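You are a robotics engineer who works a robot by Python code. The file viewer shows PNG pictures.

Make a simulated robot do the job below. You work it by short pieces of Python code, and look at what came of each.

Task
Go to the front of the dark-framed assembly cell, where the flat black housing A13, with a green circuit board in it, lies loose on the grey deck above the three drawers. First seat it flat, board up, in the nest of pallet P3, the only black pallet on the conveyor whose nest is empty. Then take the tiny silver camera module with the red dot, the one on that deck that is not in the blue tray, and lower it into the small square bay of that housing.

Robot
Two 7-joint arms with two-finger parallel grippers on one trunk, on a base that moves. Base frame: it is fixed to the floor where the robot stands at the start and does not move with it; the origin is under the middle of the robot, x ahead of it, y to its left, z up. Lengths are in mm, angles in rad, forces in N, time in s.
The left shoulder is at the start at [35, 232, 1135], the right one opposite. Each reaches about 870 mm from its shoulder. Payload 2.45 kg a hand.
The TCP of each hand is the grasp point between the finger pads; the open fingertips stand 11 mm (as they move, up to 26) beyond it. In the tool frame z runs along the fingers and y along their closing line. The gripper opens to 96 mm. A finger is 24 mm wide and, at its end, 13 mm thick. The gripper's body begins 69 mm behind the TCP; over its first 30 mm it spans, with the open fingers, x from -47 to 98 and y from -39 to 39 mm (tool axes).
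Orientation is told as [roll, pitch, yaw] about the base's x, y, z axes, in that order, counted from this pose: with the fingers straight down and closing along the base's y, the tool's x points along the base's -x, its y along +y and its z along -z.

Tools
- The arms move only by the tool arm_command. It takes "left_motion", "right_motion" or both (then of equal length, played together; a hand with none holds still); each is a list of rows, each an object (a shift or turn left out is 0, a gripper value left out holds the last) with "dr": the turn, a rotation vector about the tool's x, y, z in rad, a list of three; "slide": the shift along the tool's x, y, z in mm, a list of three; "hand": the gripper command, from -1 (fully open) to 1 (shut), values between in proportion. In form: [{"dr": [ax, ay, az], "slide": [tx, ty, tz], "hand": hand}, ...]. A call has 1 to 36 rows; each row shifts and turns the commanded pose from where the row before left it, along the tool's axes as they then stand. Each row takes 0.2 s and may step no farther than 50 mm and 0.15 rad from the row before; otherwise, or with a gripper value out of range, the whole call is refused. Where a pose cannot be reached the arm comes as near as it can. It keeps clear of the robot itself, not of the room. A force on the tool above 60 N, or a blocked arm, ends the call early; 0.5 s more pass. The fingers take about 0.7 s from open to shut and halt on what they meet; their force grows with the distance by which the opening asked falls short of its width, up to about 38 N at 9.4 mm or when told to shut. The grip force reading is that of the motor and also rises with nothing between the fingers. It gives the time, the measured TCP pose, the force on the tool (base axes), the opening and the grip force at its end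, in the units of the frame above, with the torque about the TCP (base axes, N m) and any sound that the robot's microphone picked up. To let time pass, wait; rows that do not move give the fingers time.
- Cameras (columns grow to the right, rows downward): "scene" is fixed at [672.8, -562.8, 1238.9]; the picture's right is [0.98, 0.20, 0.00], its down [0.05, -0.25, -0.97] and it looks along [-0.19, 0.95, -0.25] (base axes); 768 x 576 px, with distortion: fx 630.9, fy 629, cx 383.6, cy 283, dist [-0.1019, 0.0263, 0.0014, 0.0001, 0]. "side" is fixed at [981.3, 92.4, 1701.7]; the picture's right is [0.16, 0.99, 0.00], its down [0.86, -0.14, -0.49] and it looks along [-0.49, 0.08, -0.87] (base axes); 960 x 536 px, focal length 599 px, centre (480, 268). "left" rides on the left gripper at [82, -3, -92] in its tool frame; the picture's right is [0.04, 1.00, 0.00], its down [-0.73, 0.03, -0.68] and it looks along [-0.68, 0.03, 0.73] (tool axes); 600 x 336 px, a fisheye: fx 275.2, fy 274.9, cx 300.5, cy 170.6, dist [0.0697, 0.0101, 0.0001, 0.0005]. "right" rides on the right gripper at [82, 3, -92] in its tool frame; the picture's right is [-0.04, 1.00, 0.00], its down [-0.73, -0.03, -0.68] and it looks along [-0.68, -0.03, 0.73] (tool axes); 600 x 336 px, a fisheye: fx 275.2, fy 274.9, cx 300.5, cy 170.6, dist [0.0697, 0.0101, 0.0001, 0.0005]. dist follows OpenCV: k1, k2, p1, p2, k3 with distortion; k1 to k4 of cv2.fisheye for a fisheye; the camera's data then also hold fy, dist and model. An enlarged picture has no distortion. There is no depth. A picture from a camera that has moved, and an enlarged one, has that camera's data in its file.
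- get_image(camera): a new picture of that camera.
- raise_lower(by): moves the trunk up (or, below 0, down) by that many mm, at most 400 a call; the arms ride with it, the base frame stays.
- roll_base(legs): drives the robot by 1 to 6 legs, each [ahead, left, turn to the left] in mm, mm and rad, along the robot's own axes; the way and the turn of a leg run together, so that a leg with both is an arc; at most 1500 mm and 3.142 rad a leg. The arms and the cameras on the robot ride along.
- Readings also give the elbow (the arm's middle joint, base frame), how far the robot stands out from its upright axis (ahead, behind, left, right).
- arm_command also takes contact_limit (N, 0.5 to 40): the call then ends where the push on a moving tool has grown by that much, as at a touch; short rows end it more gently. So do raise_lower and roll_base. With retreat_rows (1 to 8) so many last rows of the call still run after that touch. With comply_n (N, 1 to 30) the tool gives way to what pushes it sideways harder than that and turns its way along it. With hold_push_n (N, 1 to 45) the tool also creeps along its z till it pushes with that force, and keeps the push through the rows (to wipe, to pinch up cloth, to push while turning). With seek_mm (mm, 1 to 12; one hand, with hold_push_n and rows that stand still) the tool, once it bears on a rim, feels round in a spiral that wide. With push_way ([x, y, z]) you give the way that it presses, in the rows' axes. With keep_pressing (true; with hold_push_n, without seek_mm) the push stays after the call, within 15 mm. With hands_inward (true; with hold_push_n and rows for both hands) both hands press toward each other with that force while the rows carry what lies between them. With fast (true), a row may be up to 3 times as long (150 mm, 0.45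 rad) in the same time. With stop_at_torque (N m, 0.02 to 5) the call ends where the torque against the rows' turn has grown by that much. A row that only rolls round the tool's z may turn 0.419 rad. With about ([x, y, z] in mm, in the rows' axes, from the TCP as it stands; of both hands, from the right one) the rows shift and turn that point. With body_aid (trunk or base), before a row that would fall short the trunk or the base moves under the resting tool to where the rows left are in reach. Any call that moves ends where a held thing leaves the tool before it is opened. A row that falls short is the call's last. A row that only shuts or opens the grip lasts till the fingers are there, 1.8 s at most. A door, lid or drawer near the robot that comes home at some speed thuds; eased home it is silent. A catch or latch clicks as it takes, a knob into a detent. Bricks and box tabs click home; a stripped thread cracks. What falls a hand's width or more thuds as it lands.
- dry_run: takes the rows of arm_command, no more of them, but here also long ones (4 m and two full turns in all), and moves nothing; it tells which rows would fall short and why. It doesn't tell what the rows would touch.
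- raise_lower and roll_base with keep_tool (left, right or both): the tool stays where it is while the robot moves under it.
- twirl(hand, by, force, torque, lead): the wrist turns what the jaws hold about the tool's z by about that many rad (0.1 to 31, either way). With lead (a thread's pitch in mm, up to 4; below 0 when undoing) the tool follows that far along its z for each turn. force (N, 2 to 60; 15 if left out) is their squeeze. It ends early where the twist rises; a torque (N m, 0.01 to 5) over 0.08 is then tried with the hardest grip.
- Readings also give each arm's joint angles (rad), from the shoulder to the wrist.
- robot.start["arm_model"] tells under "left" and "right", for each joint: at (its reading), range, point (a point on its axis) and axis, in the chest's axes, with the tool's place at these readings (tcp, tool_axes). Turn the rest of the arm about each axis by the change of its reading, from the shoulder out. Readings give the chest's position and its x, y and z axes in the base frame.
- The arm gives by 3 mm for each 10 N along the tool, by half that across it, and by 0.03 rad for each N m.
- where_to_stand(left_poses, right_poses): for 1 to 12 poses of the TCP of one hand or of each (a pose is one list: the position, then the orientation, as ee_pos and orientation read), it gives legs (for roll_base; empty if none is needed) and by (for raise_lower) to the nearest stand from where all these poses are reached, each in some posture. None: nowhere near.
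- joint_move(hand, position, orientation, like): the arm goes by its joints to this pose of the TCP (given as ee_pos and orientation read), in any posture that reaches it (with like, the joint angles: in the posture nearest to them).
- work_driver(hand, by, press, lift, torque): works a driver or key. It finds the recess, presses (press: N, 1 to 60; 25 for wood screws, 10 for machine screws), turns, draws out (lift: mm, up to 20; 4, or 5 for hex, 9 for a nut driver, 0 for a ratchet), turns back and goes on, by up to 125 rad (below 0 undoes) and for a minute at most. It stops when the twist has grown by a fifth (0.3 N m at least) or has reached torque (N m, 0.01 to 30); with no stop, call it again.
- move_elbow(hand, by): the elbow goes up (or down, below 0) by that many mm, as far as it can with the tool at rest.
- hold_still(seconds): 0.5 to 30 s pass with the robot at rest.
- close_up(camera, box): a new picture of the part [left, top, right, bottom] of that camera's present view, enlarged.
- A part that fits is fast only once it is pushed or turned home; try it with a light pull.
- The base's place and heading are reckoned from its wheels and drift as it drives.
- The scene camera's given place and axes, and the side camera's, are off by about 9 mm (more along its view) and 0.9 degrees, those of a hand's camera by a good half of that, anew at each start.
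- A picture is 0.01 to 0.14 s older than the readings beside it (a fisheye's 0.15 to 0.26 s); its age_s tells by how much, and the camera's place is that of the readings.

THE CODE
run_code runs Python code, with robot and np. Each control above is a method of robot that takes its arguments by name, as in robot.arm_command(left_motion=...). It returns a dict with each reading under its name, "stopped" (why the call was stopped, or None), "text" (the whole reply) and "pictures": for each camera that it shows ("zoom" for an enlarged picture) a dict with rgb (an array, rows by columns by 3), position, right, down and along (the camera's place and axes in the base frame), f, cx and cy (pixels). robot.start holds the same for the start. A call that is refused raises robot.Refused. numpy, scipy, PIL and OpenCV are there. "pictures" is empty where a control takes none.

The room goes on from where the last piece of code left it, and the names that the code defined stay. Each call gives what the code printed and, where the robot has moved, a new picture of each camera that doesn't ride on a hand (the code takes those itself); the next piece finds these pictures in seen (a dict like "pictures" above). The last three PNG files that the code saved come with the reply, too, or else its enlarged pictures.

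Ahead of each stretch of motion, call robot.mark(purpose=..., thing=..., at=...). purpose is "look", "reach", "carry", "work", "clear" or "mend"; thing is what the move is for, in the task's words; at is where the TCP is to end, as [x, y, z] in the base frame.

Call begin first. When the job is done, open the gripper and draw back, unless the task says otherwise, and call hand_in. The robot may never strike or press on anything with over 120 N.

Request:
begin()

```text
The code runs in /workdir/runs/start0.
clock: 0.0
left_ee_pos: [475.8, 407.6, 1230.2]
left_orientation: [-0.001, 0.0, -0.001]
left_contact_force: [-0.4, -0.2, 0.0]
left_ft_torque: [0.02, -0.01, 0.0]
left_opening: 95.7
left_grip_force: 0.1
left_joint angles: [-0.367, 2.375, 0.642, 1.314, 2.255, -1.77, 0.248]
left_elbow: [167.6, 455.5, 1359.9]
right_ee_pos: [314.3, 8.4, 1151.1]
right_orientation: [-0.001, 0.001, -0.001]
right_contact_force: [-0.5, 0.7, 0.0]
right_ft_torque: [-0.02, -0.02, -0.01]
right_opening: 96.0
right_grip_force: 0.0
right_joint angles: [1.84, 0.192, -1.045, 1.927, -1.164, 2.009, -1.262]
right_elbow: [368.1, -273.3, 1214.7]
trunk travel left (down, up): [-303.0, 264.0]
robot x, y, heading: [-2.9, 1.9, -0.002]
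stands out: [523.0, 275.0, 539.0, 339.0]
chest position: [19.9, 2.5, 1134.4]
chest axes: [[0.997, -0.0002, -0.0773], [0.0, 1.0, -0.0022], [0.0773, 0.0022, 0.997]]
at 0 s; pictures: scene, side
```

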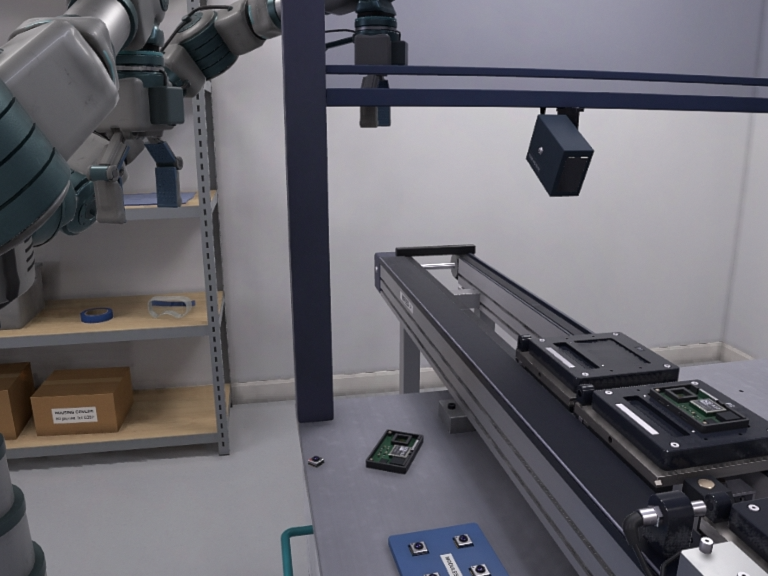

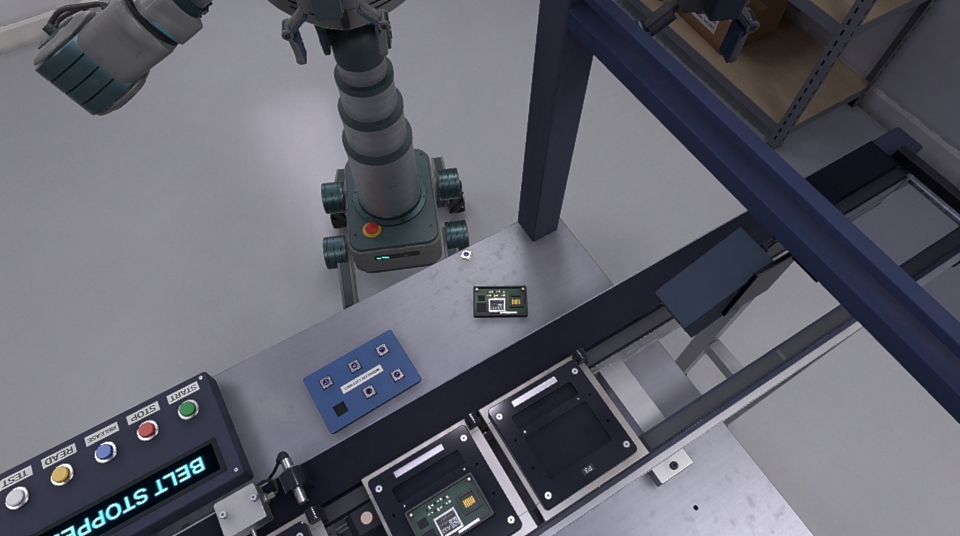

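```python
import json
print(robot.start.keys())
for k,v in robot.start['pictures'].items():
    print(k,{a:b for a,b in v.items() if a!='rgb'})
print(robot.start['arm_model'])
r1=robot.close_up(camera='side',box=[440,235,560,335])
r2=robot.close_up(camera='side',box=[470,340,660,530])
r3=robot.close_up(camera='scene',box=[295,400,445,500])
for r in (r1,r2,r3):
    print(r['text']); print({a:b for a,b in r['pictures']['zoom'].items() if a!='rgb'}, r['pictures']['zoom']['rgb'].shape)
```

```text
dict_keys(['stopped', 'text', 'clock', 'left_ee_pos', 'left_orientation', 'left_contact_force', 'left_ft_torque', 'left_opening', 'left_grip_force', 'left_joint angles', 'left_elbow', 'right_ee_pos', 'right_orientation', 'right_contact_force', 'right_ft_torque', 'right_opening', 'right_grip_force', 'right_joint angles', 'right_elbow', 'trunk travel left (down, up)', 'robot x, y, heading', 'stands out', 'chest position', 'chest axes', 'pictures', 'arm_model'])
scene {'position': array([ 672.8, -562.8, 1238.9]), 'right': array([0.9803, 0.1975, 0.    ]), 'down': array([ 0.0496, -0.2463, -0.9679]), 'along': array([-0.1911,  0.9489, -0.2512]), 'f': 630.9, 'cx': 383.6, 'cy': 283.0, 'fy': 629.0, 'dist': array([-1.019e-01,  2.630e-02,  1.400e-03,  1.000e-04,  0.000e+00]), 'model': 'radial', 'age_s': 0.025}
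right {'position': array([ 233.5,   12.6, 1244.9]), 'right': array([ 0.0401,  0.9992, -0.0015]), 'down': array([ 0.7339, -0.0285,  0.6787]), 'along': array([ 0.6781, -0.0282, -0.7344]), 'f': 275.2, 'cx': 300.5, 'cy': 170.6, 'fy': 274.9, 'dist': array([0.0697, 0.0101, 0.0001, 0.0005]), 'model': 'fisheye', 'age_s': 0.2}
left {'position': array([ 394.1,  404.8, 1322.8]), 'right': array([-4.180e-02,  9.991e-01,  1.000e-04]), 'down': array([0.7341, 0.0307, 0.6784]), 'along': array([ 0.6778,  0.0284, -0.7347]), 'f': 275.2, 'cx': 300.5, 'cy': 170.6, 'fy': 274.9, 'dist': array([0.0697, 0.0101, 0.0001, 0.0005]), 'model': 'fisheye', 'age_s': 0.235}
side {'position': array([ 981.3,   92.4, 1701.7]), 'right': array([0.1571, 0.9876, 0.    ]), 'down': array([ 0.8584, -0.1365, -0.4944]), 'along': array([-0.4883,  0.0777, -0.8692]), 'f': 599.4, 'cx': 480.0, 'cy': 268.0, 'age_s': 0.041}
{'left': {'at': [-0.36565, 2.37487, 0.64211, 1.31423, 2.25549, -1.76889, 0.24871], 'range': [[-1.15192, 2.96706], [-0.40143, 2.56563], [-2.56563, 2.56563], [0.03491, 2.51327], [-2.86234, 2.86234], [-2.00713, 2.00713], [-3.00197, 3.00197]], 'point': [[15.5, 158.9, 1.4], [15.5, 229.8, 1.5], [41.7, 301.1, 71.0], [130.2, 454.3, 236.4], [225.2, 453.5, 283.0], [425.8, 401.5, 341.6], [430.3, 401.7, 286.8]], 'axis': [[0.0002, -1.0, -0.0022], [0.9353, 0.001, -0.354], [-0.2548, -0.6924, -0.6751], [0.3633, 0.5784, -0.7304], [-0.9315, 0.2416, -0.272], [-0.2446, -0.9694, -0.0234], [-0.0807, -0.0037, 0.9967]], 'slides': [False, False, False, False, False, False, False], 'tcp': [442.5, 402.3, 135.7], 'tool_axes': [[-0.9967, -0.0005, -0.0807], [-0.0008, 1.0, 0.0037], [0.0807, 0.0037, -0.9967]]}, 'right': {'at': [1.83888, 0.19146, -1.0458, 1.92754, -1.16448, 2.0087, -1.26257], 'range': [[-1.15192, 2.96706], [-0.40143, 2.56563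], [-2.56563, 2.56563], [0.03491, 2.51327], [-2.86234, 2.86234], [-2.00713, 2.00713], [-3.00197, 3.00197]], 'point': [[15.5, -164.0, 0.6], [15.6, -234.9, 0.5], [112.9, -254.6, 27.6], [340.8, -274.6, 106.9], [336.8, -183.7, 161.0], [270.5, 1.9, 247.9], [274.9, 2.1, 193.1]], 'axis': [[0.0002, -1.0, -0.0022], [0.2687, 0.0022, -0.9632], [0.9457, -0.1908, 0.2633], [-0.3243, -0.4939, 0.8068], [-0.3079, 0.8616, 0.4036], [-0.9498, -0.3031, -0.0775], [0.0802, 0.0035, -0.9968]], 'slides': [False, False, False, False, False, False, False], 'tcp': [287.1, 2.6, 42.0], 'tool_axes': [[-0.9968, 0.0003, -0.0802], [0.0, 1.0, 0.0035], [0.0802, 0.0035, -0.9968]]}}
5.36 times; it has an f, cx and cy of its own
{'position': array([ 981.3,   92.4, 1701.7]), 'right': array([0.1571, 0.9876, 0.    ]), 'down': array([ 0.8584, -0.1365, -0.4944]), 'along': array([-0.4883,  0.0777, -0.8692]), 'f': 3212.9, 'cx': 372.8, 'cy': 176.9, 'age_s': 0.041} (536, 960, 3)
2.82 times; it has an f, cx and cy of its own
{'position': array([ 981.3,   92.4, 1701.7]), 'right': array([0.1571, 0.9876, 0.    ]), 'down': array([ 0.8584, -0.1365, -0.4944]), 'along': array([-0.4883,  0.0777, -0.8692]), 'f': 1691.0, 'cx': 240.2, 'cy': -203.1, 'age_s': 0.041} (536, 960, 3)
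5.06 times; it has an f, cx and cy of its own
{'position': array([ 672.8, -562.8, 1238.9]), 'right': array([0.9803, 0.1975, 0.    ]), 'down': array([ 0.0496, -0.2463, -0.9679]), 'along': array([-0.1911,  0.9489, -0.2512]), 'f': 3189.4, 'cx': 453.8, 'cy': -566.5, 'age_s': 0.025} (576, 768, 3)
at 0 s; pictures: 002_zoom.png, 003_zoom.png, 004_zoom.png
```

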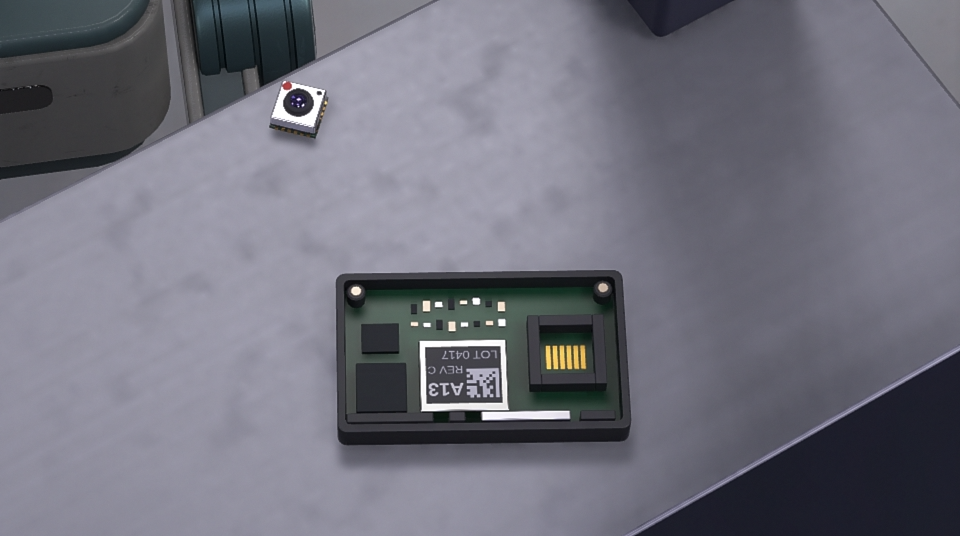

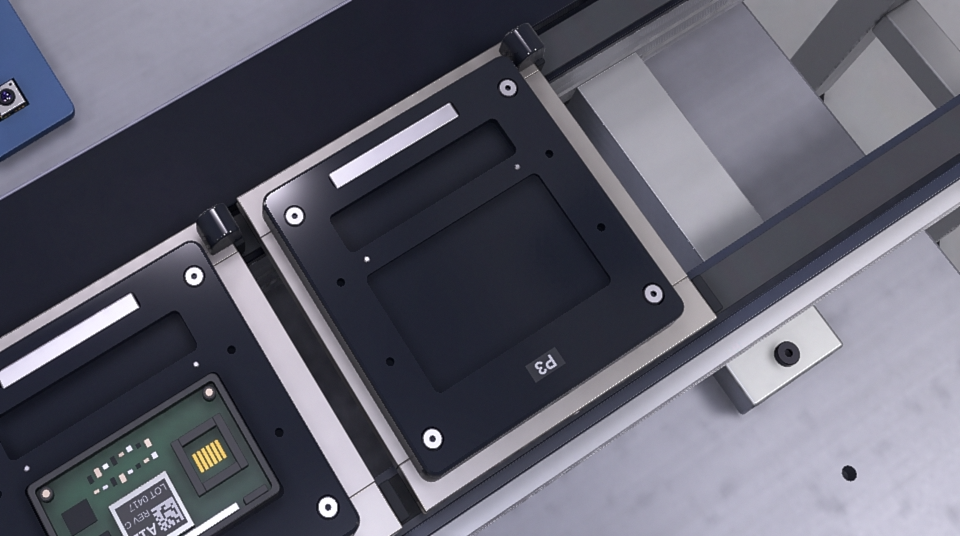

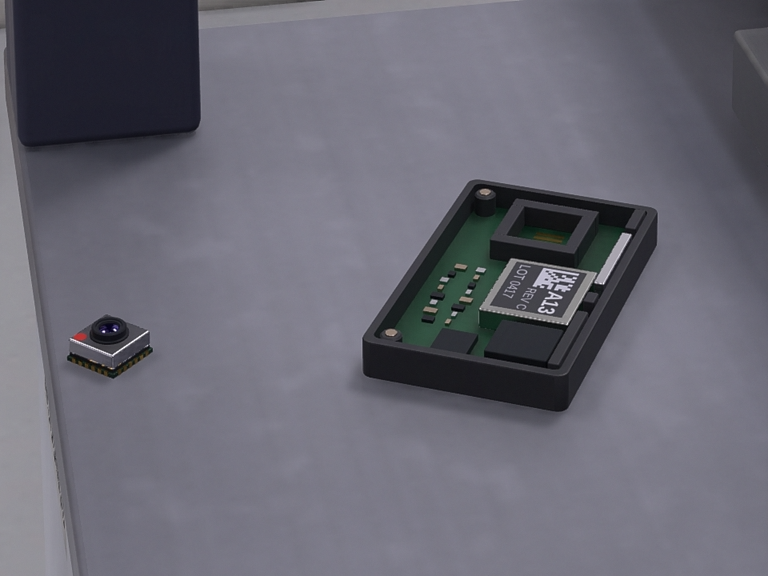

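```python
import cv2
from PIL import Image
Z={'side_h':r1['pictures']['zoom'],'side_p':r2['pictures']['zoom'],'scene_h':r3['pictures']['zoom']}
def save(p,name,scale=1,gamma=1.0):
    a=p['rgb'] if isinstance(p,dict) else p
    a=np.asarray(a).astype(np.uint8)
    if gamma!=1: a=(255*(a/255.)**gamma).astype(np.uint8)
    if scale!=1: a=cv2.resize(a,None,fx=scale,fy=scale,interpolation=cv2.INTER_CUBIC)
    Image.fromarray(a).save(name)
Z['scene_p']=robot.close_up(camera='scene',box=[510,300,700,420])['pictures']['zoom']
Z['right0']=robot.get_image(camera='right')['pictures']['right']
Z['left0']=robot.get_image(camera='left')['pictures']['left']
save(Z['scene_p'],'a.png',1.5,0.7);save(Z['right0'],'b.png',2);save(Z['left0'],'c.png',2)
```

```text
at 0 s; pictures: a.png, b.png, c.png
```

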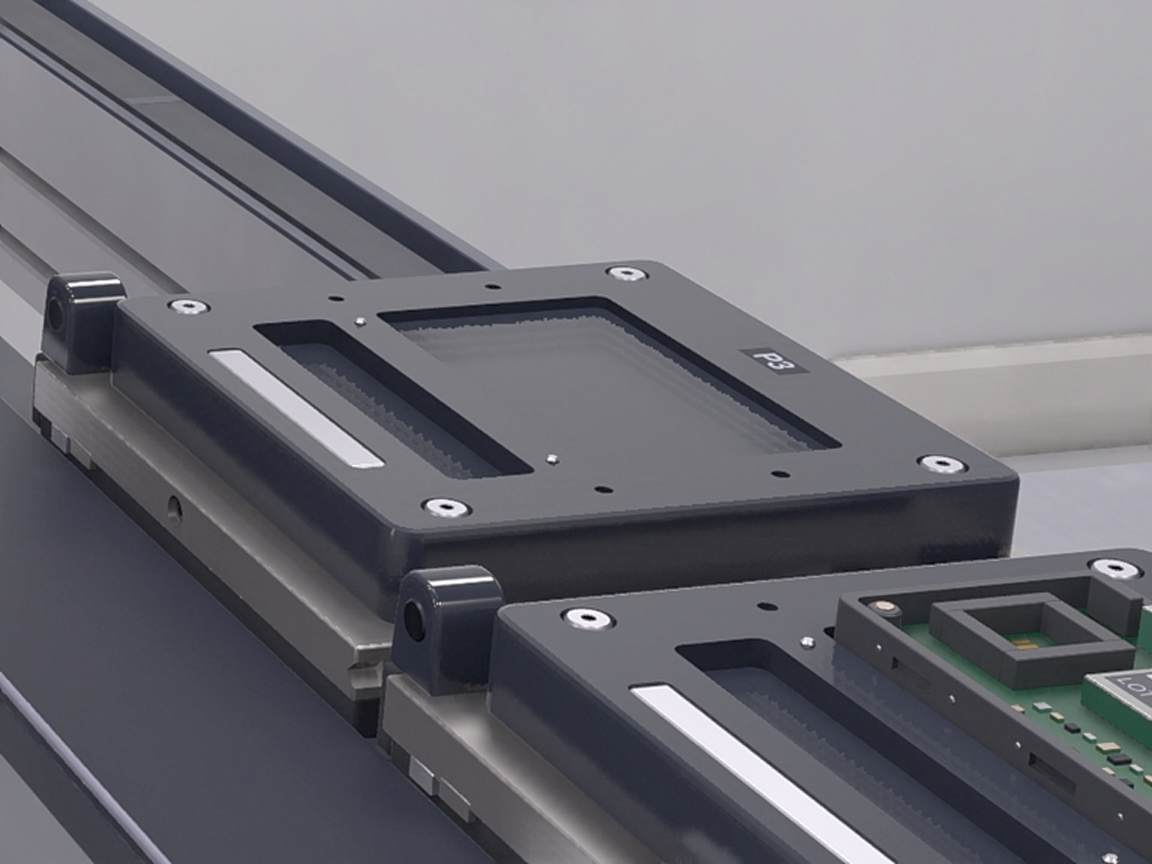

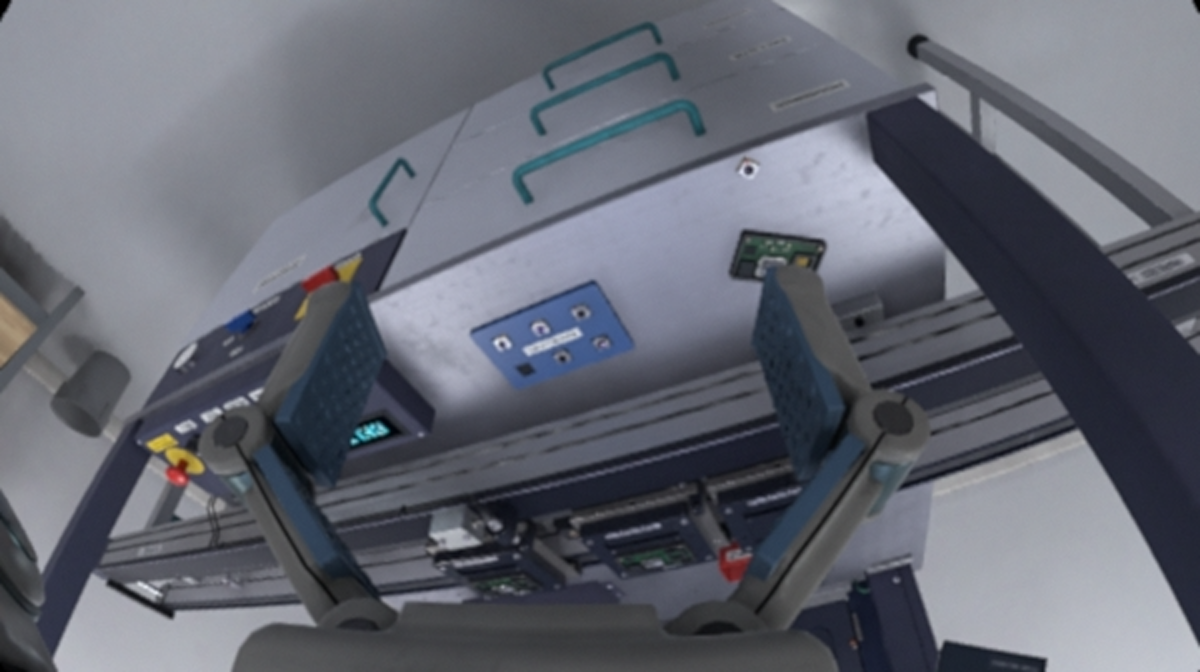

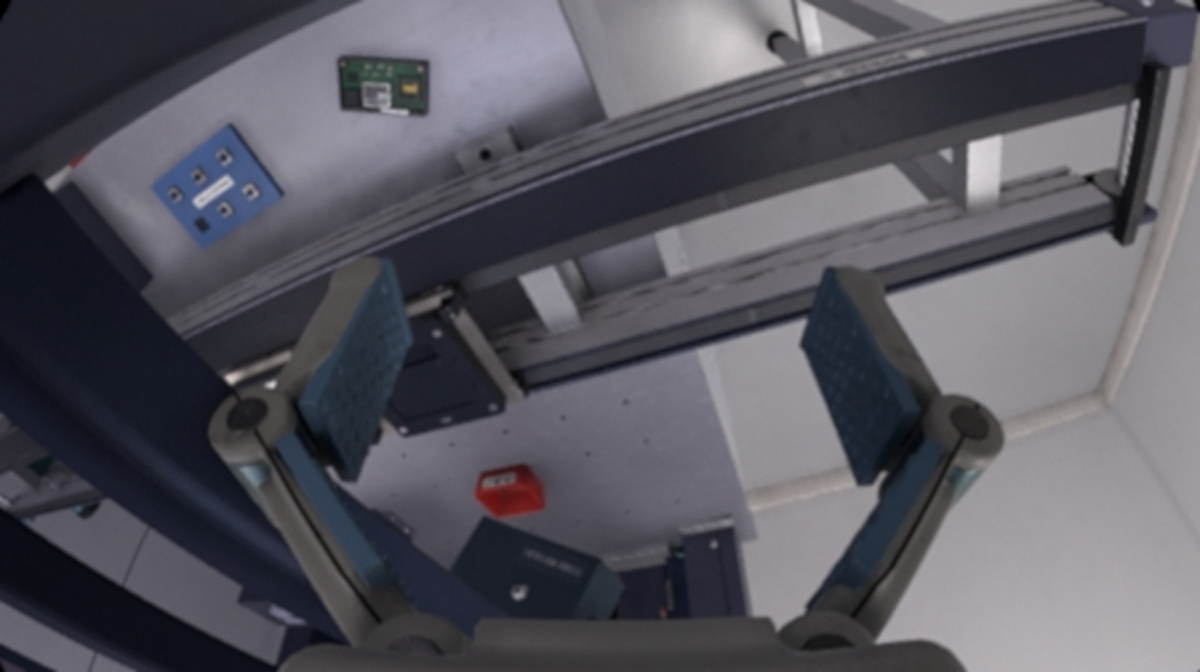

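```python
def Rc(p): return np.array([p['right'],p['down'],p['along']],float).T
def Kc(p): return np.array([[p['f'],0,p['cx']],[0,p.get('fy',p['f']),p['cy']],[0,0,1.]])
def ray(p,u,v):
    m=p.get('model')
    pt=np.array([[[u,v]]],float)
    if m=='fisheye': x=cv2.fisheye.undistortPoints(pt,Kc(p),np.array(p['dist'],float))[0,0]
    elif m=='radial': x=cv2.undistortPoints(pt,Kc(p),np.array(p['dist'],float))[0,0]
    else: x=np.array([(u-p['cx'])/p['f'],(v-p['cy'])/p.get('fy',p['f'])])
    d=Rc(p)@np.array([x[0],x[1],1.]); return np.array(p['position'],float),d/np.linalg.norm(d)
def proj(p,X):
    X=np.atleast_2d(np.array(X,float)); c=(X-p['position'])@Rc(p)
    m=p.get('model')
    if m=='fisheye': return cv2.fisheye.projectPoints(c[None],np.zeros(3),np.zeros(3),Kc(p),np.array(p['dist'],float))[0][0]
    if m=='radial': return cv2.projectPoints(c,np.zeros(3),np.zeros(3),Kc(p),np.array(p['dist'],float))[0][:,0]
    return np.c_[p['f']*c[:,0]/c[:,2]+p['cx'],p.get('fy',p['f'])*c[:,1]/c[:,2]+p['cy']]
def tri(*obs):
    A=np.zeros((3,3));b=np.zeros(3);rs=[]
    for p,u,v in obs:
        o,d=ray(p,u,v);M=np.eye(3)-np.outer(d,d);A+=M;b+=M@o;rs.append((o,M))
    X=np.linalg.solve(A,b); return X,[round(float(np.linalg.norm(M@(X-o))),1) for o,M in rs]
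def onz(p,u,v,z):
    o,d=ray(p,u,v); return o+d*(z-o[2])/d[2]
np.set_printoptions(precision=2,suppress=True,linewidth=160)
S=robot.start['pictures']
print('module',tri((Z['side_h'],298,101),(Z['scene_h'],109,326),(Z['right0'],748.5/2,169/2)))
print('module',tri((Z['side_h'],298,101),(Z['scene_h'],109,326)))
print('boss1',tri((Z['side_h'],356,291),(Z['scene_h'],391,333)))
print('boss2',tri((Z['side_h'],603,288),(Z['scene_h'],485,192)))
print('boss1',tri((Z['side_h'],356,291),(Z['scene_h'],391,333),(Z['left0'],343/2,63/2),(Z['right0'],747/2,235/2)))
print('boss2',tri((Z['side_h'],603,288),(Z['scene_h'],485,192),(Z['left0'],422/2,68/2),(Z['right0'],819/2,244/2)))
for n,a,b in [('s1',(507,88),(188,305)),('s2',(654,293),(627,272)),('s3',(432,438),(943,463)),('s4',(294,215),(446,507))]:
    print(n,tri((Z['side_p'],*a),(Z['scene_p'],b[0]/1.5,b[1]/1.5)))
print('post',tri((Z['side_h'],660,36),(Z['scene_h'],199,129)))
for k in ('left0','right0'): print({a:b for a,b in Z[k].items() if a!='rgb'})
```

```text
module (array([441.68, 144.24, 804.06]), [9.4, 5.0, 10.8])
module (array([439.53, 153.44, 801.56]), [3.5, 3.5])
boss1 (array([513.19, 161.32, 803.72]), [3.3, 3.3])
boss2 (array([523.91, 238.53, 804.53]), [4.1, 4.1])
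boss1 (array([515.63, 155.62, 801.26]), [5.5, 8.0, 8.7, 14.9])
boss2 (array([526.27, 233.67, 800.45]), [4.9, 9.5, 9.0, 16.4])
s1 (array([728.45, 258.59, 951.81]), [4.6, 4.6])
s2 (array([830.73, 300.  , 953.07]), [4.5, 4.5])
s3 (array([875.27, 191.33, 952.56]), [3.3, 3.3])
s4 (array([772.94, 150.27, 951.15]), [3.1, 3.1])
post (array([429.28, 276.79, 795.45]), [4.0, 4.0])
{'position': array([ 394.1,  404.8, 1322.8]), 'right': array([-0.04,  1.  ,  0.  ]), 'down': array([0.73, 0.03, 0.68]), 'along': array([ 0.68,  0.03, -0.73]), 'f': 275.2, 'cx': 300.5, 'cy': 170.6, 'fy': 274.9, 'dist': array([0.07, 0.01, 0.  , 0.  ]), 'model': 'fisheye', 'age_s': 0.235}
{'position': array([ 233.5,   12.6, 1244.9]), 'right': array([ 0.04,  1.  , -0.  ]), 'down': array([ 0.73, -0.03,  0.68]), 'along': array([ 0.68, -0.03, -0.73]), 'f': 275.2, 'cx': 300.5, 'cy': 170.6, 'fy': 274.9, 'dist': array([0.07, 0.01, 0.  , 0.  ]), 'model': 'fisheye', 'age_s': 0.2}
at 0 s; pictures: none, as the robot has not moved
```

```python
Z['side_b']=robot.close_up(camera='side',box=[290,130,520,330])['pictures']['zoom']
Z['side_s']=robot.close_up(camera='side',box=[620,190,860,350])['pictures']['zoom']
Z['scene_s']=robot.close_up(camera='scene',box=[470,60,670,210])['pictures']['zoom']
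save(Z['side_b'],'a.png',1,0.8);save(Z['side_s'],'b.png',1,0.6);save(Z['scene_s'],'c.png',1,0.6)
```

```text
at 0 s; pictures: a.png, b.png, c.png
```

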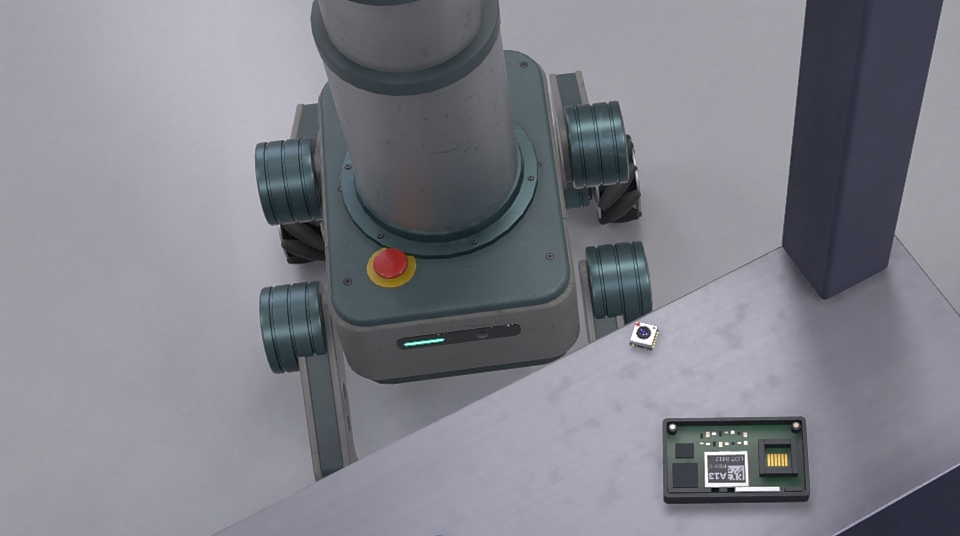

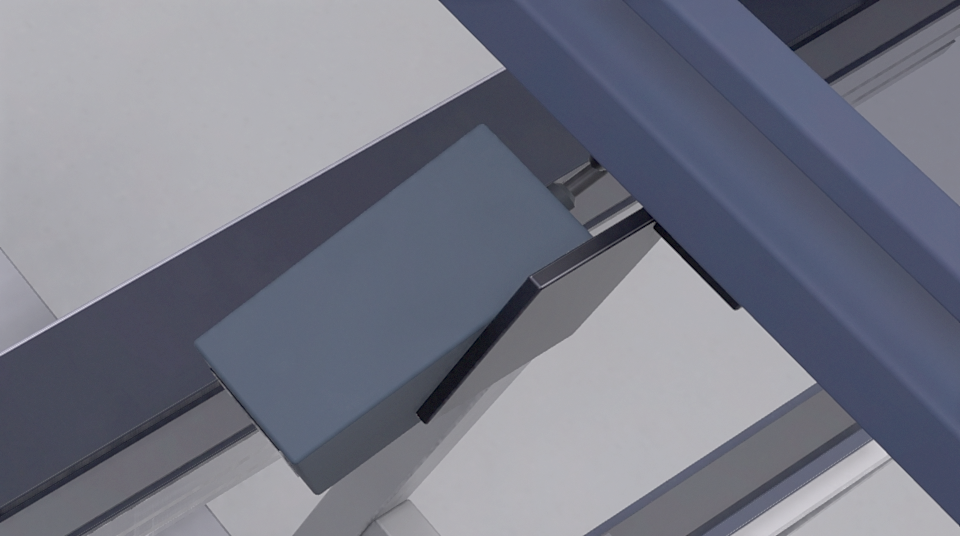

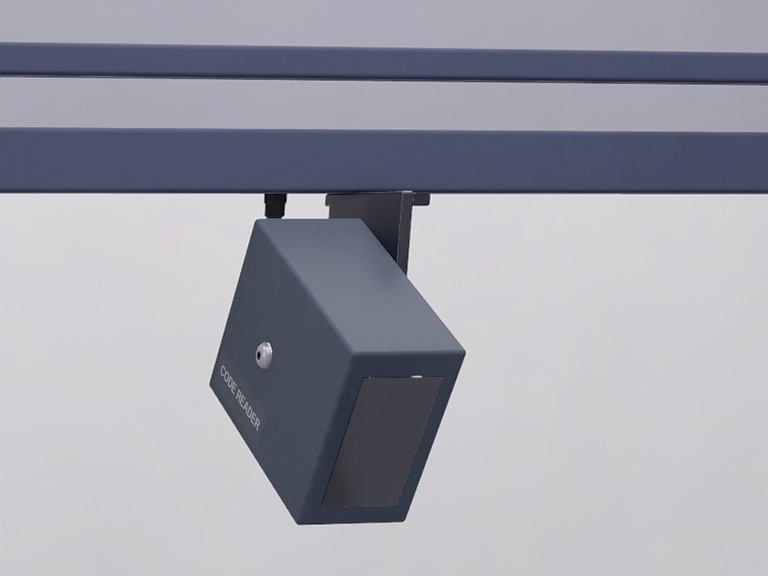

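```python
TH=np.radians(22.1);O=np.array([429.3,276.8,0]);U=np.array([np.cos(TH),np.sin(TH),0]);V=np.array([-np.sin(TH),np.cos(TH),0]);W=np.array([0,0,1.])
def cell(X): X=np.array(X)-O; return np.array([X@U,X@V,X@W]).T
def base(u,v,z): return O+u*U+v*V+z*W
for n,a,b in [('a',(196,343),(353,353)),('b',(300,466),(465,351)),('c',(482,124),(257,220)),('d',(317,494),(404,521))]:
    X,e=tri((Z['side_s'],*a),(Z['scene_s'],*b));print('reader',n,X,cell(X),e)
for px in [(782,246),(825,298),(889,266),(897,237),(215,535)]: print('deck',px,cell(onz(Z['side_b'],*px,794)))
for px in [(368,280),(537,172),(612,279),(441,394)]: print('nest',px,onz(Z['side_p'],*px,951),cell(onz(Z['side_p'],*px,951)))
for px in [(336,273),(622,270),(631,423),(337,427)]: print('housing',px,onz(Z['side_h'],*px,806),cell(onz(Z['side_h'],*px,806)))
def onv(p,u,v,vv):
    o,d=ray(p,u,v); return o+d*(vv-(o-O)@V)/(d@V)
for px in [(330,106),(330,89),(330,66),(320,0),(760,111)]: print('beam',px,cell(onv(S['scene'],*px,0)))
print('conv edge',[cell(onz(Z['side_h'],*px,z)) for px in [(628,535),(959,348)] for z in (910,)])
print('handle',tri((S['scene'],287,533),(Z['right0'],689/2,105/2)),cell(tri((S['scene'],287,533),(Z['right0'],689/2,105/2))[0]))
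print('robot',cell([0,0,0]),cell(robot.start['left_ee_pos']),cell(robot.start['right_ee_pos']))
for yw in (1,-1):
  poses=[[540,197,822,0,0,-0.14+yw*np.pi/2],[540,197,1020,0,0,-0.14+yw*np.pi/2],[800,225,1020,0,0,TH+yw*np.pi/2],[800,225,975,0,0,TH+yw*np.pi/2],[440,153,822,0,0,-0.4+yw*np.pi/2]]
  print(robot.where_to_stand(right_poses=poses)['text'])
  print(robot.where_to_stand(left_poses=poses)['text'])
```

```text
reader a [ 745.23  297.42 1200.23] [ 300.48  -99.76 1200.23] [5.8, 5.8]
reader b [ 785.74  314.22 1200.61] [ 344.33  -99.43 1200.61] [6.3, 6.3]
reader c [ 712.68  376.34 1245.91] [ 300.01  -14.39 1245.91] [6.5, 6.5]
reader d [ 771.95  344.29 1136.57] [ 342.87  -66.38 1136.57] [5.7, 5.7]
deck (782, 246) [-47.24  -2.66 794.  ]
deck (825, 298) [  2.64  -0.8  794.  ]
deck (889, 266) [  3.74  50.31 794.  ]
deck (897, 237) [-12.88  68.5  794.  ]
deck (215, 535) [ -47.96 -416.8   794.  ]
nest (368, 280) [809.54 176.61 951.  ] [ 314.61 -235.89  951.  ]
nest (537, 172) [773.99 261.7  951.  ] [ 313.69 -143.67  951.  ]
nest (612, 279) [825.96 282.59 951.  ] [ 369.69 -143.86  951.  ]
nest (441, 394) [861.52 197.96 951.  ] [ 370.81 -235.66  951.  ]
housing (336, 273) [510.72 155.53 806.  ] [  29.82 -142.99  806.  ]
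housing (622, 270) [523.84 244.82 806.  ] [ 75.56 -65.2  806.  ]
housing (631, 423) [576.51 237.17 806.  ] [121.49 -92.1  806.  ]
housing (337, 427) [563.66 147.73 806.  ] [  75.93 -170.14  806.  ]
beam (330, 106) [   1.05   -0.   1258.96]
beam (330, 89) [   1.4    -0.   1281.27]
beam (330, 66) [   1.87   -0.   1311.17]
beam (320, 0) [  -9.99   -0.   1395.09]
beam (760, 111) [ 683.02   -0.   1263.83]
conv edge [array([ 185.8 , -144.18,  910.  ]), array([186.38, -35.57, 910.  ])]
handle (array([411.39,  91.21, 723.55]), [2.8, 2.8]) [ -86.42 -165.22  723.55]
robot [-501.9   -94.95    0.  ] [  92.29  103.7  1230.2 ] [-207.53 -205.41 1151.1 ]
legs: [[225.0, 600.0, 0.0], [0.0, 0.0, 0.262]]
by: 0.0
legs: [[75.0, 0.0, 0.0], [0.0, 0.0, -1.047]]
by: 100.0
legs: [[225.0, 600.0, 0.0], [0.0, 0.0, 0.262]]
by: 0.0
legs: [[75.0, 0.0, 0.0], [0.0, 0.0, -1.047]]
by: 100.0
at 0 s; pictures: scene, side
```

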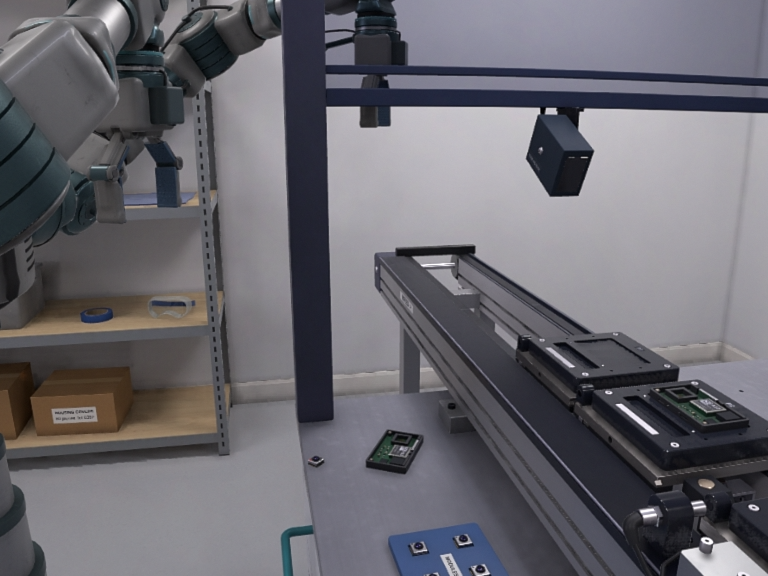

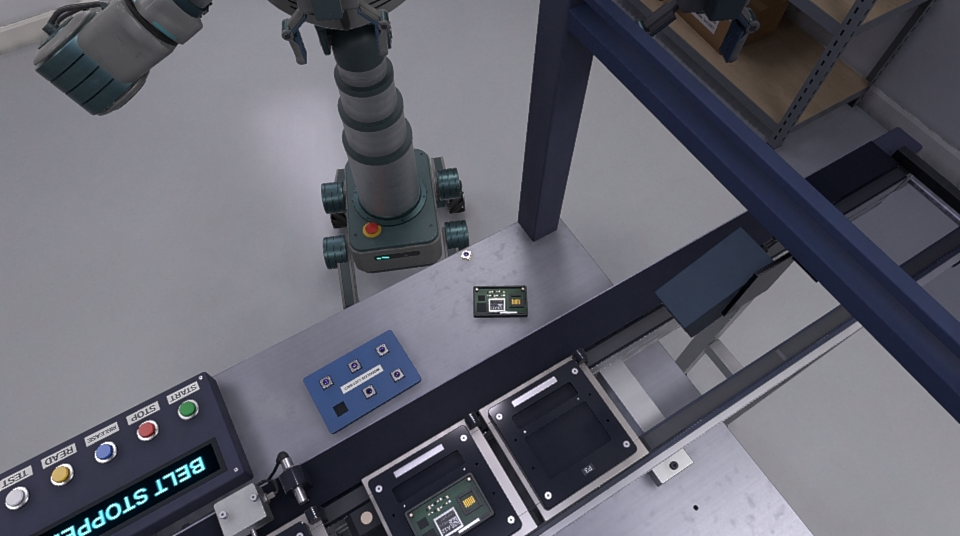

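```python
Z['scene_g']=robot.close_up(camera='scene',box=[40,0,280,240])['pictures']['zoom']
Z['scene_l']=robot.close_up(camera='scene',box=[310,0,450,135])['pictures']['zoom']
Z['scene_m']=robot.close_up(camera='scene',box=[296,445,336,475])['pictures']['zoom']
print(Z['scene_m']['f'])
save(Z['scene_g'],'a.png',1.5,0.7);save(Z['scene_l'],'b.png',1.5,0.6);save(Z['scene_m'],'c.png',1,0.7)
```

```text
9307.5
at 0 s; pictures: a.png, b.png, c.png
```

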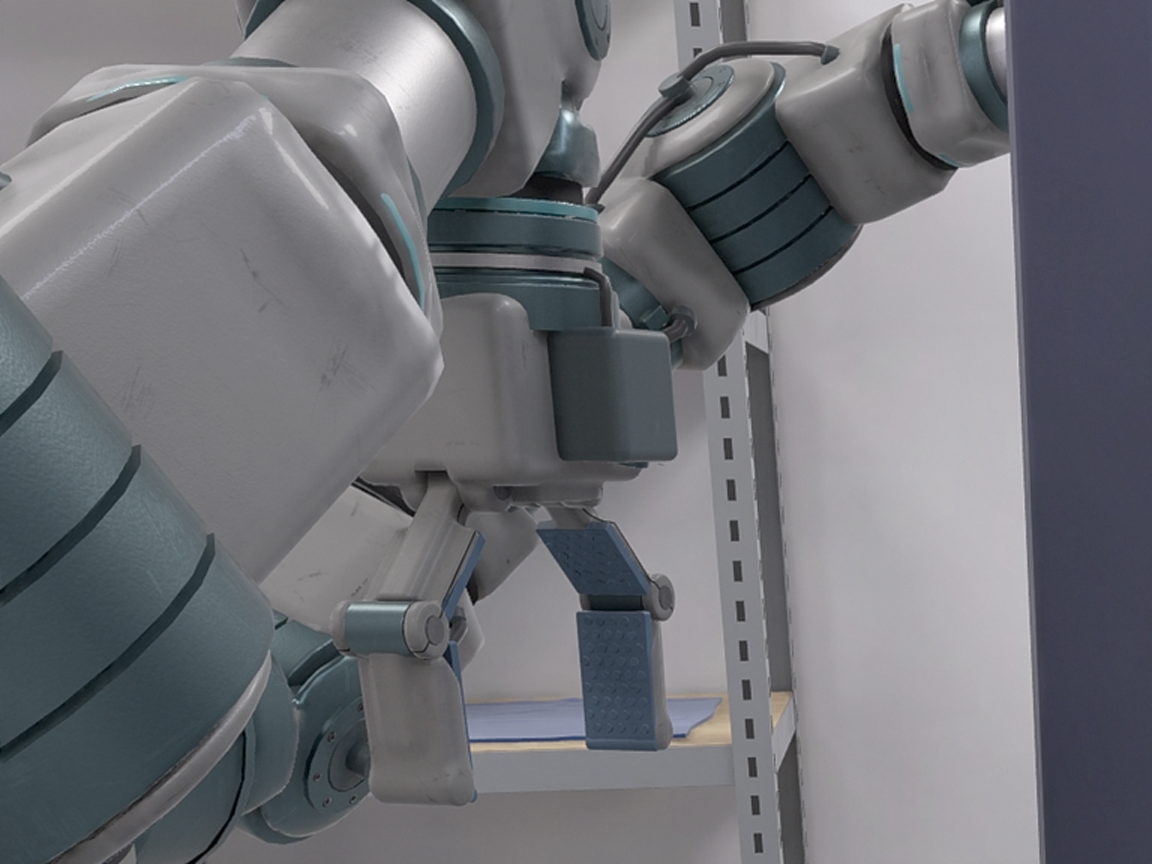

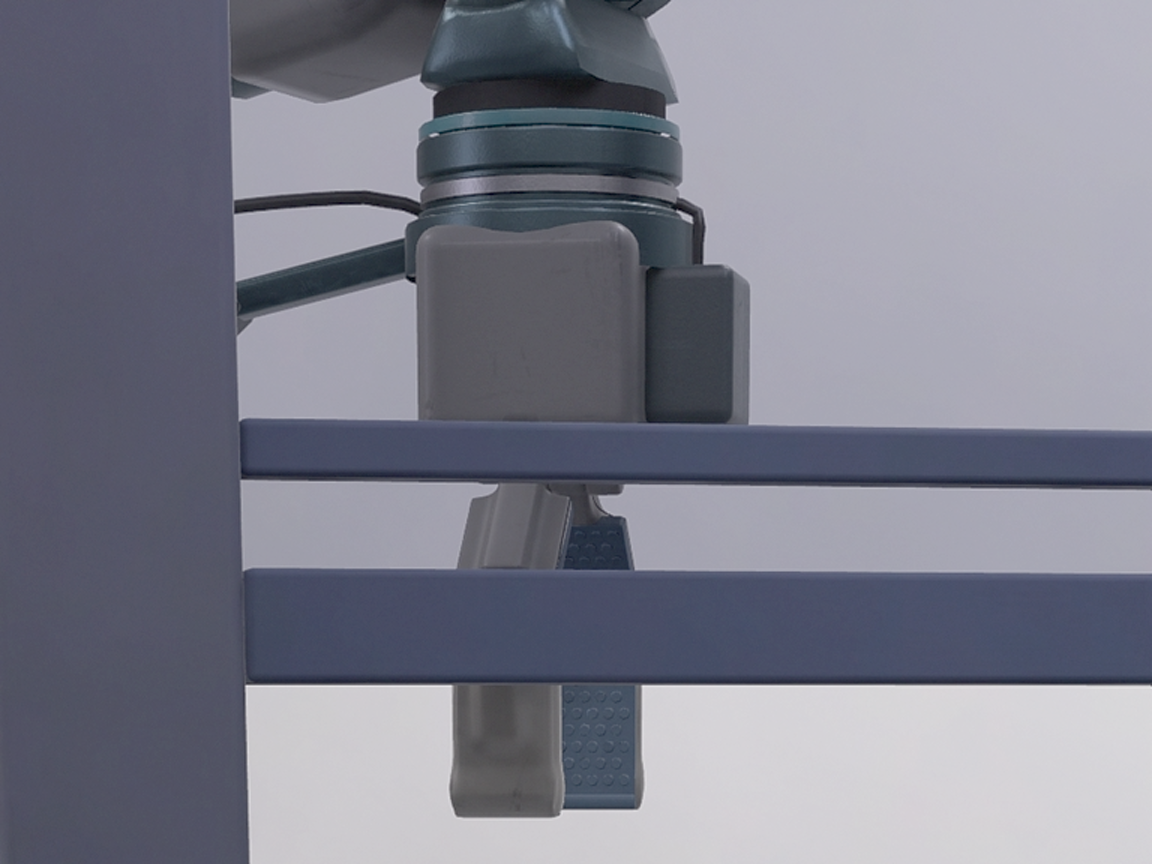

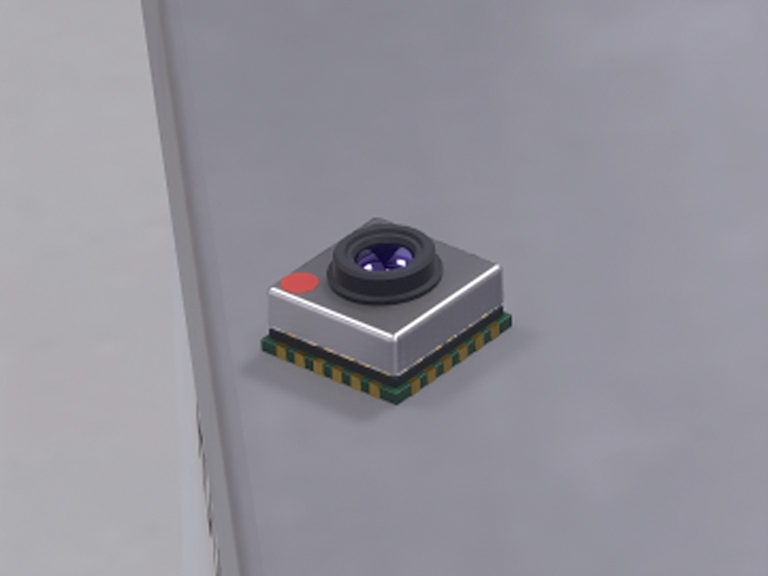

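```python
Z['side_m']=robot.close_up(camera='side',box=[446,243,486,266])['pictures']['zoom']
Z['side_h2']=robot.close_up(camera='side',box=[465,281,535,322])['pictures']['zoom']
Z['scene_h2']=robot.close_up(camera='scene',box=[360,424,430,477])['pictures']['zoom']
save(Z['side_m'],'a.png',1,0.8);save(Z['side_h2'],'b.png',1,0.6);save(Z['scene_h2'],'c.png',1,0.6)
```

```text
at 0 s; pictures: a.png, b.png, c.png
```

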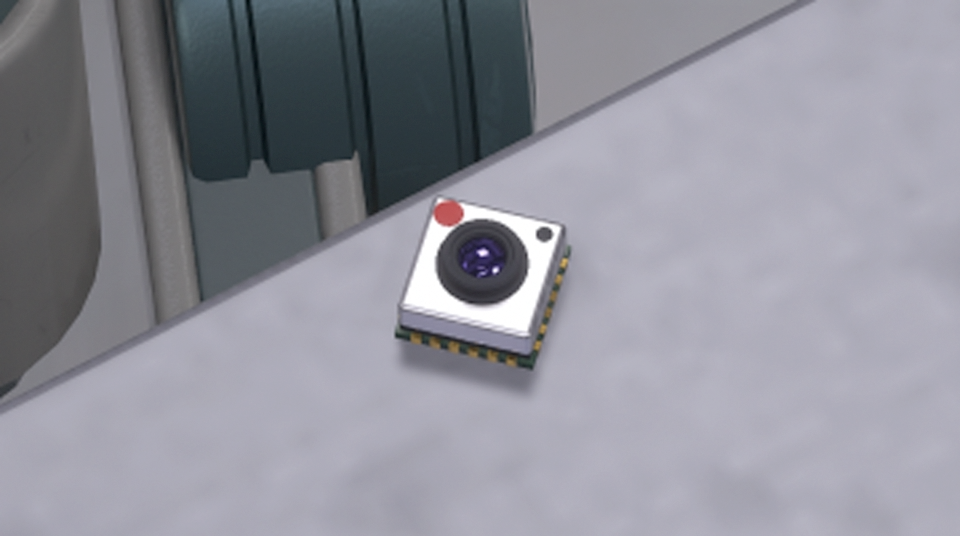

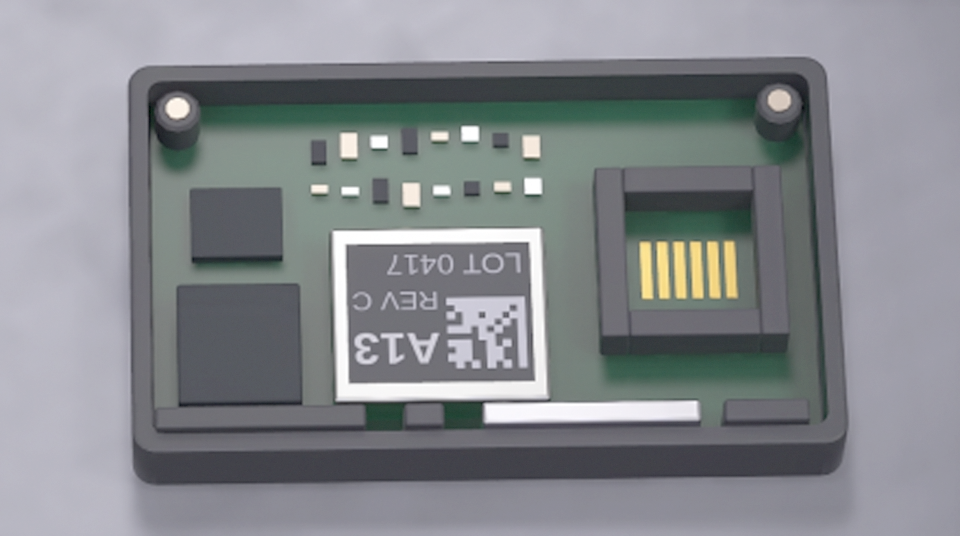

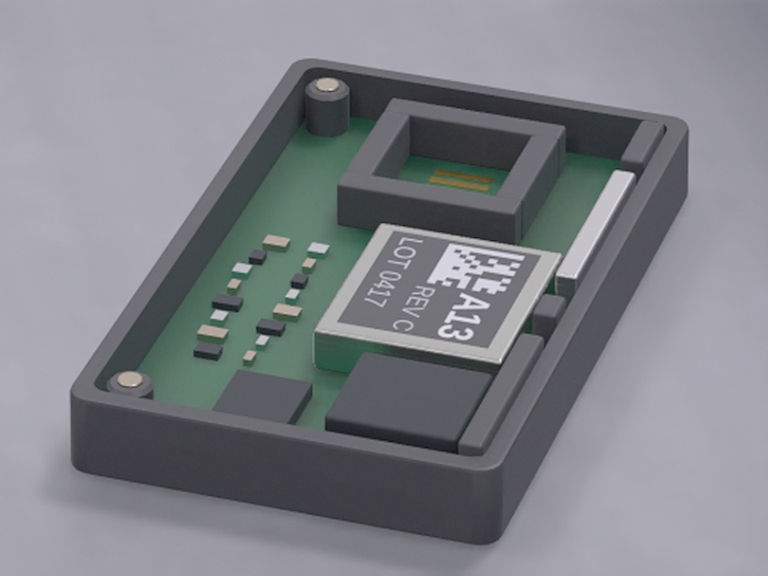

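```python
HP={'boss1':((177,108),(129.5,379)),'boss2':((779,100),(327,84.5)),
'bay_o_fr':((595,169),(338,179)),'bay_o_fl':((779,166),(392,98)),'bay_o_bl':((789,334),(567,124)),'bay_o_br':((602,336),(521,209)),
'bay_i_fr':((625,192),(371,173)),'bay_i_fl':((752,191),(410,115)),'bay_i_bl':((759,309),(531,134)),'bay_i_br':((629,310),(496,194)),
'sh_fr':((332,231),(313,333)),'sh_fl':((542,228),(381,223)),'sh_bl':((549,399),(561,253)),'sh_br':((336,401),(501,363)),
'w1':((533,186),(319,247)),'w2':((470,134),(242,268)),'strip_l':((699,402),(616,171))}
H3={}
for n,(a,b) in HP.items():
    H3[n],e=tri((Z['side_h2'],*a),(Z['scene_h2'],*b))
ax=H3['boss2']-H3['boss1'];ax[2]=0;ax/=np.linalg.norm(ax);ay=np.array([ax[1],-ax[0],0]);mid=(H3['boss1']+H3['boss2'])/2
for n,X in H3.items(): print(n,X,np.array([(X-mid)@ay,(X-mid)@ax,X[2]-mid[2]]))
MP={'red':((448,213),(299,282)),'top_br':((398,307),(394,336)),'top_bl':((531,337),(501,265)),'top_fr':((436,196),(269,289)),'base_br':((395,332),(397,396)),'base_bl':((535,363),(512,316)),'bot_br':((395,337),(397,405)),'lens':((484,256),(384,250))}
for n,(a,b) in MP.items(): print(n,tri((Z['side_m'],*a),(Z['scene_m'],*b)))
# heights from vertical edges
def vert(p,top,bot,ztop):
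    X=onz(p,*top,ztop);o,d=ray(p,*bot);t=((X-o)[:2]@d[:2])/(d[:2]@d[:2]);return ztop-(o+t*d)[2]
print('housing h',vert(Z['scene_h2'],(280,435),(280,508),805))
print('bay h',vert(Z['scene_h2'],(338,180),(338,221),804))
print('module can',vert(Z['scene_m'],(394,336),(397,405),800))
print('nest depth',vert(Z['scene_p'],(500/1.5,304/1.5),(500/1.5,319/1.5),951))
```

```text
boss1 [513.17 161.25 803.94] [ -0.   -38.95  -0.36]
boss2 [523.85 238.41 804.66] [-0.   38.95  0.36]
bay_o_fr [530.15 213.05 804.94] [ 9.72 14.7   0.64]
bay_o_fl [533.12 236.62 804.54] [ 9.43 38.45  0.24]
bay_o_bl [557.27 233.21 805.13] [33.82 38.39  0.83]
bay_o_br [554.51 209.55 805.47] [34.33 14.56  1.17]
bay_i_fr [533.87 216.32 804.5 ] [12.96 18.45  0.2 ]
bay_i_fl [536.24 232.48 804.58] [13.08 34.78  0.29]
bay_i_bl [552.98 230.17 804.78] [29.98 34.78  0.49]
bay_i_br [550.8  213.74 804.78] [30.07 18.2   0.48]
sh_fr [533.14 178.31 802.83] [ 17.44 -19.31  -1.47]
sh_fl [537.17 204.93 803.91] [17.79  7.61 -0.39]
sh_bl [561.26 201.54 804.16] [42.11  7.56 -0.14]
sh_br [557.51 174.82 803.54] [ 42.06 -19.43  -0.76]
w1 [528.86 205.4  799.34] [ 9.49  6.94 -4.96]
w2 [520.01 198.67 799.06] [ 1.65 -0.94 -5.24]
strip_l [565.64 219.93 806.37] [43.93 26.38  2.07]
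red (array([432.14, 150.84, 799.22]), [3.3, 3.3])
top_br (array([443.23, 143.72, 799.27]), [3.3, 3.3])
top_bl (array([449.01, 157.59, 798.97]), [3.4, 3.4])
top_fr (array([429.58, 149.87, 798.82]), [3.3, 3.3])
base_br (array([443.32, 143.24, 793.74]), [3.1, 3.1])
base_bl (array([449.64, 157.89, 793.88]), [3.2, 3.2])
bot_br (array([443.35, 143.21, 792.84]), [3.2, 3.2])
lens (array([439.36, 153.83, 801.44]), [3.5, 3.5])
housing h 9.971953475664918
bay h 5.959722075329182
module can 6.865404379122424
nest depth 3.6573403405284353
at 0 s; pictures: none, as the robot has not moved
```

```python
Z['scene_n']=robot.close_up(camera='scene',box=[550,325,660,385])['pictures']['zoom']
Z['scene_n2']=robot.close_up(camera='scene',box=[635,365,760,445])['pictures']['zoom']
Z['side_n']=robot.close_up(camera='side',box=[505,390,625,485])['pictures']['zoom']
save(Z['scene_n'],'a.png',1.5,0.55);save(Z['scene_n2'],'b.png',1.5,0.55);save(Z['side_n'],'c.png',1.5,0.5)
```

```text
at 0 s; pictures: a.png, b.png, c.png
```

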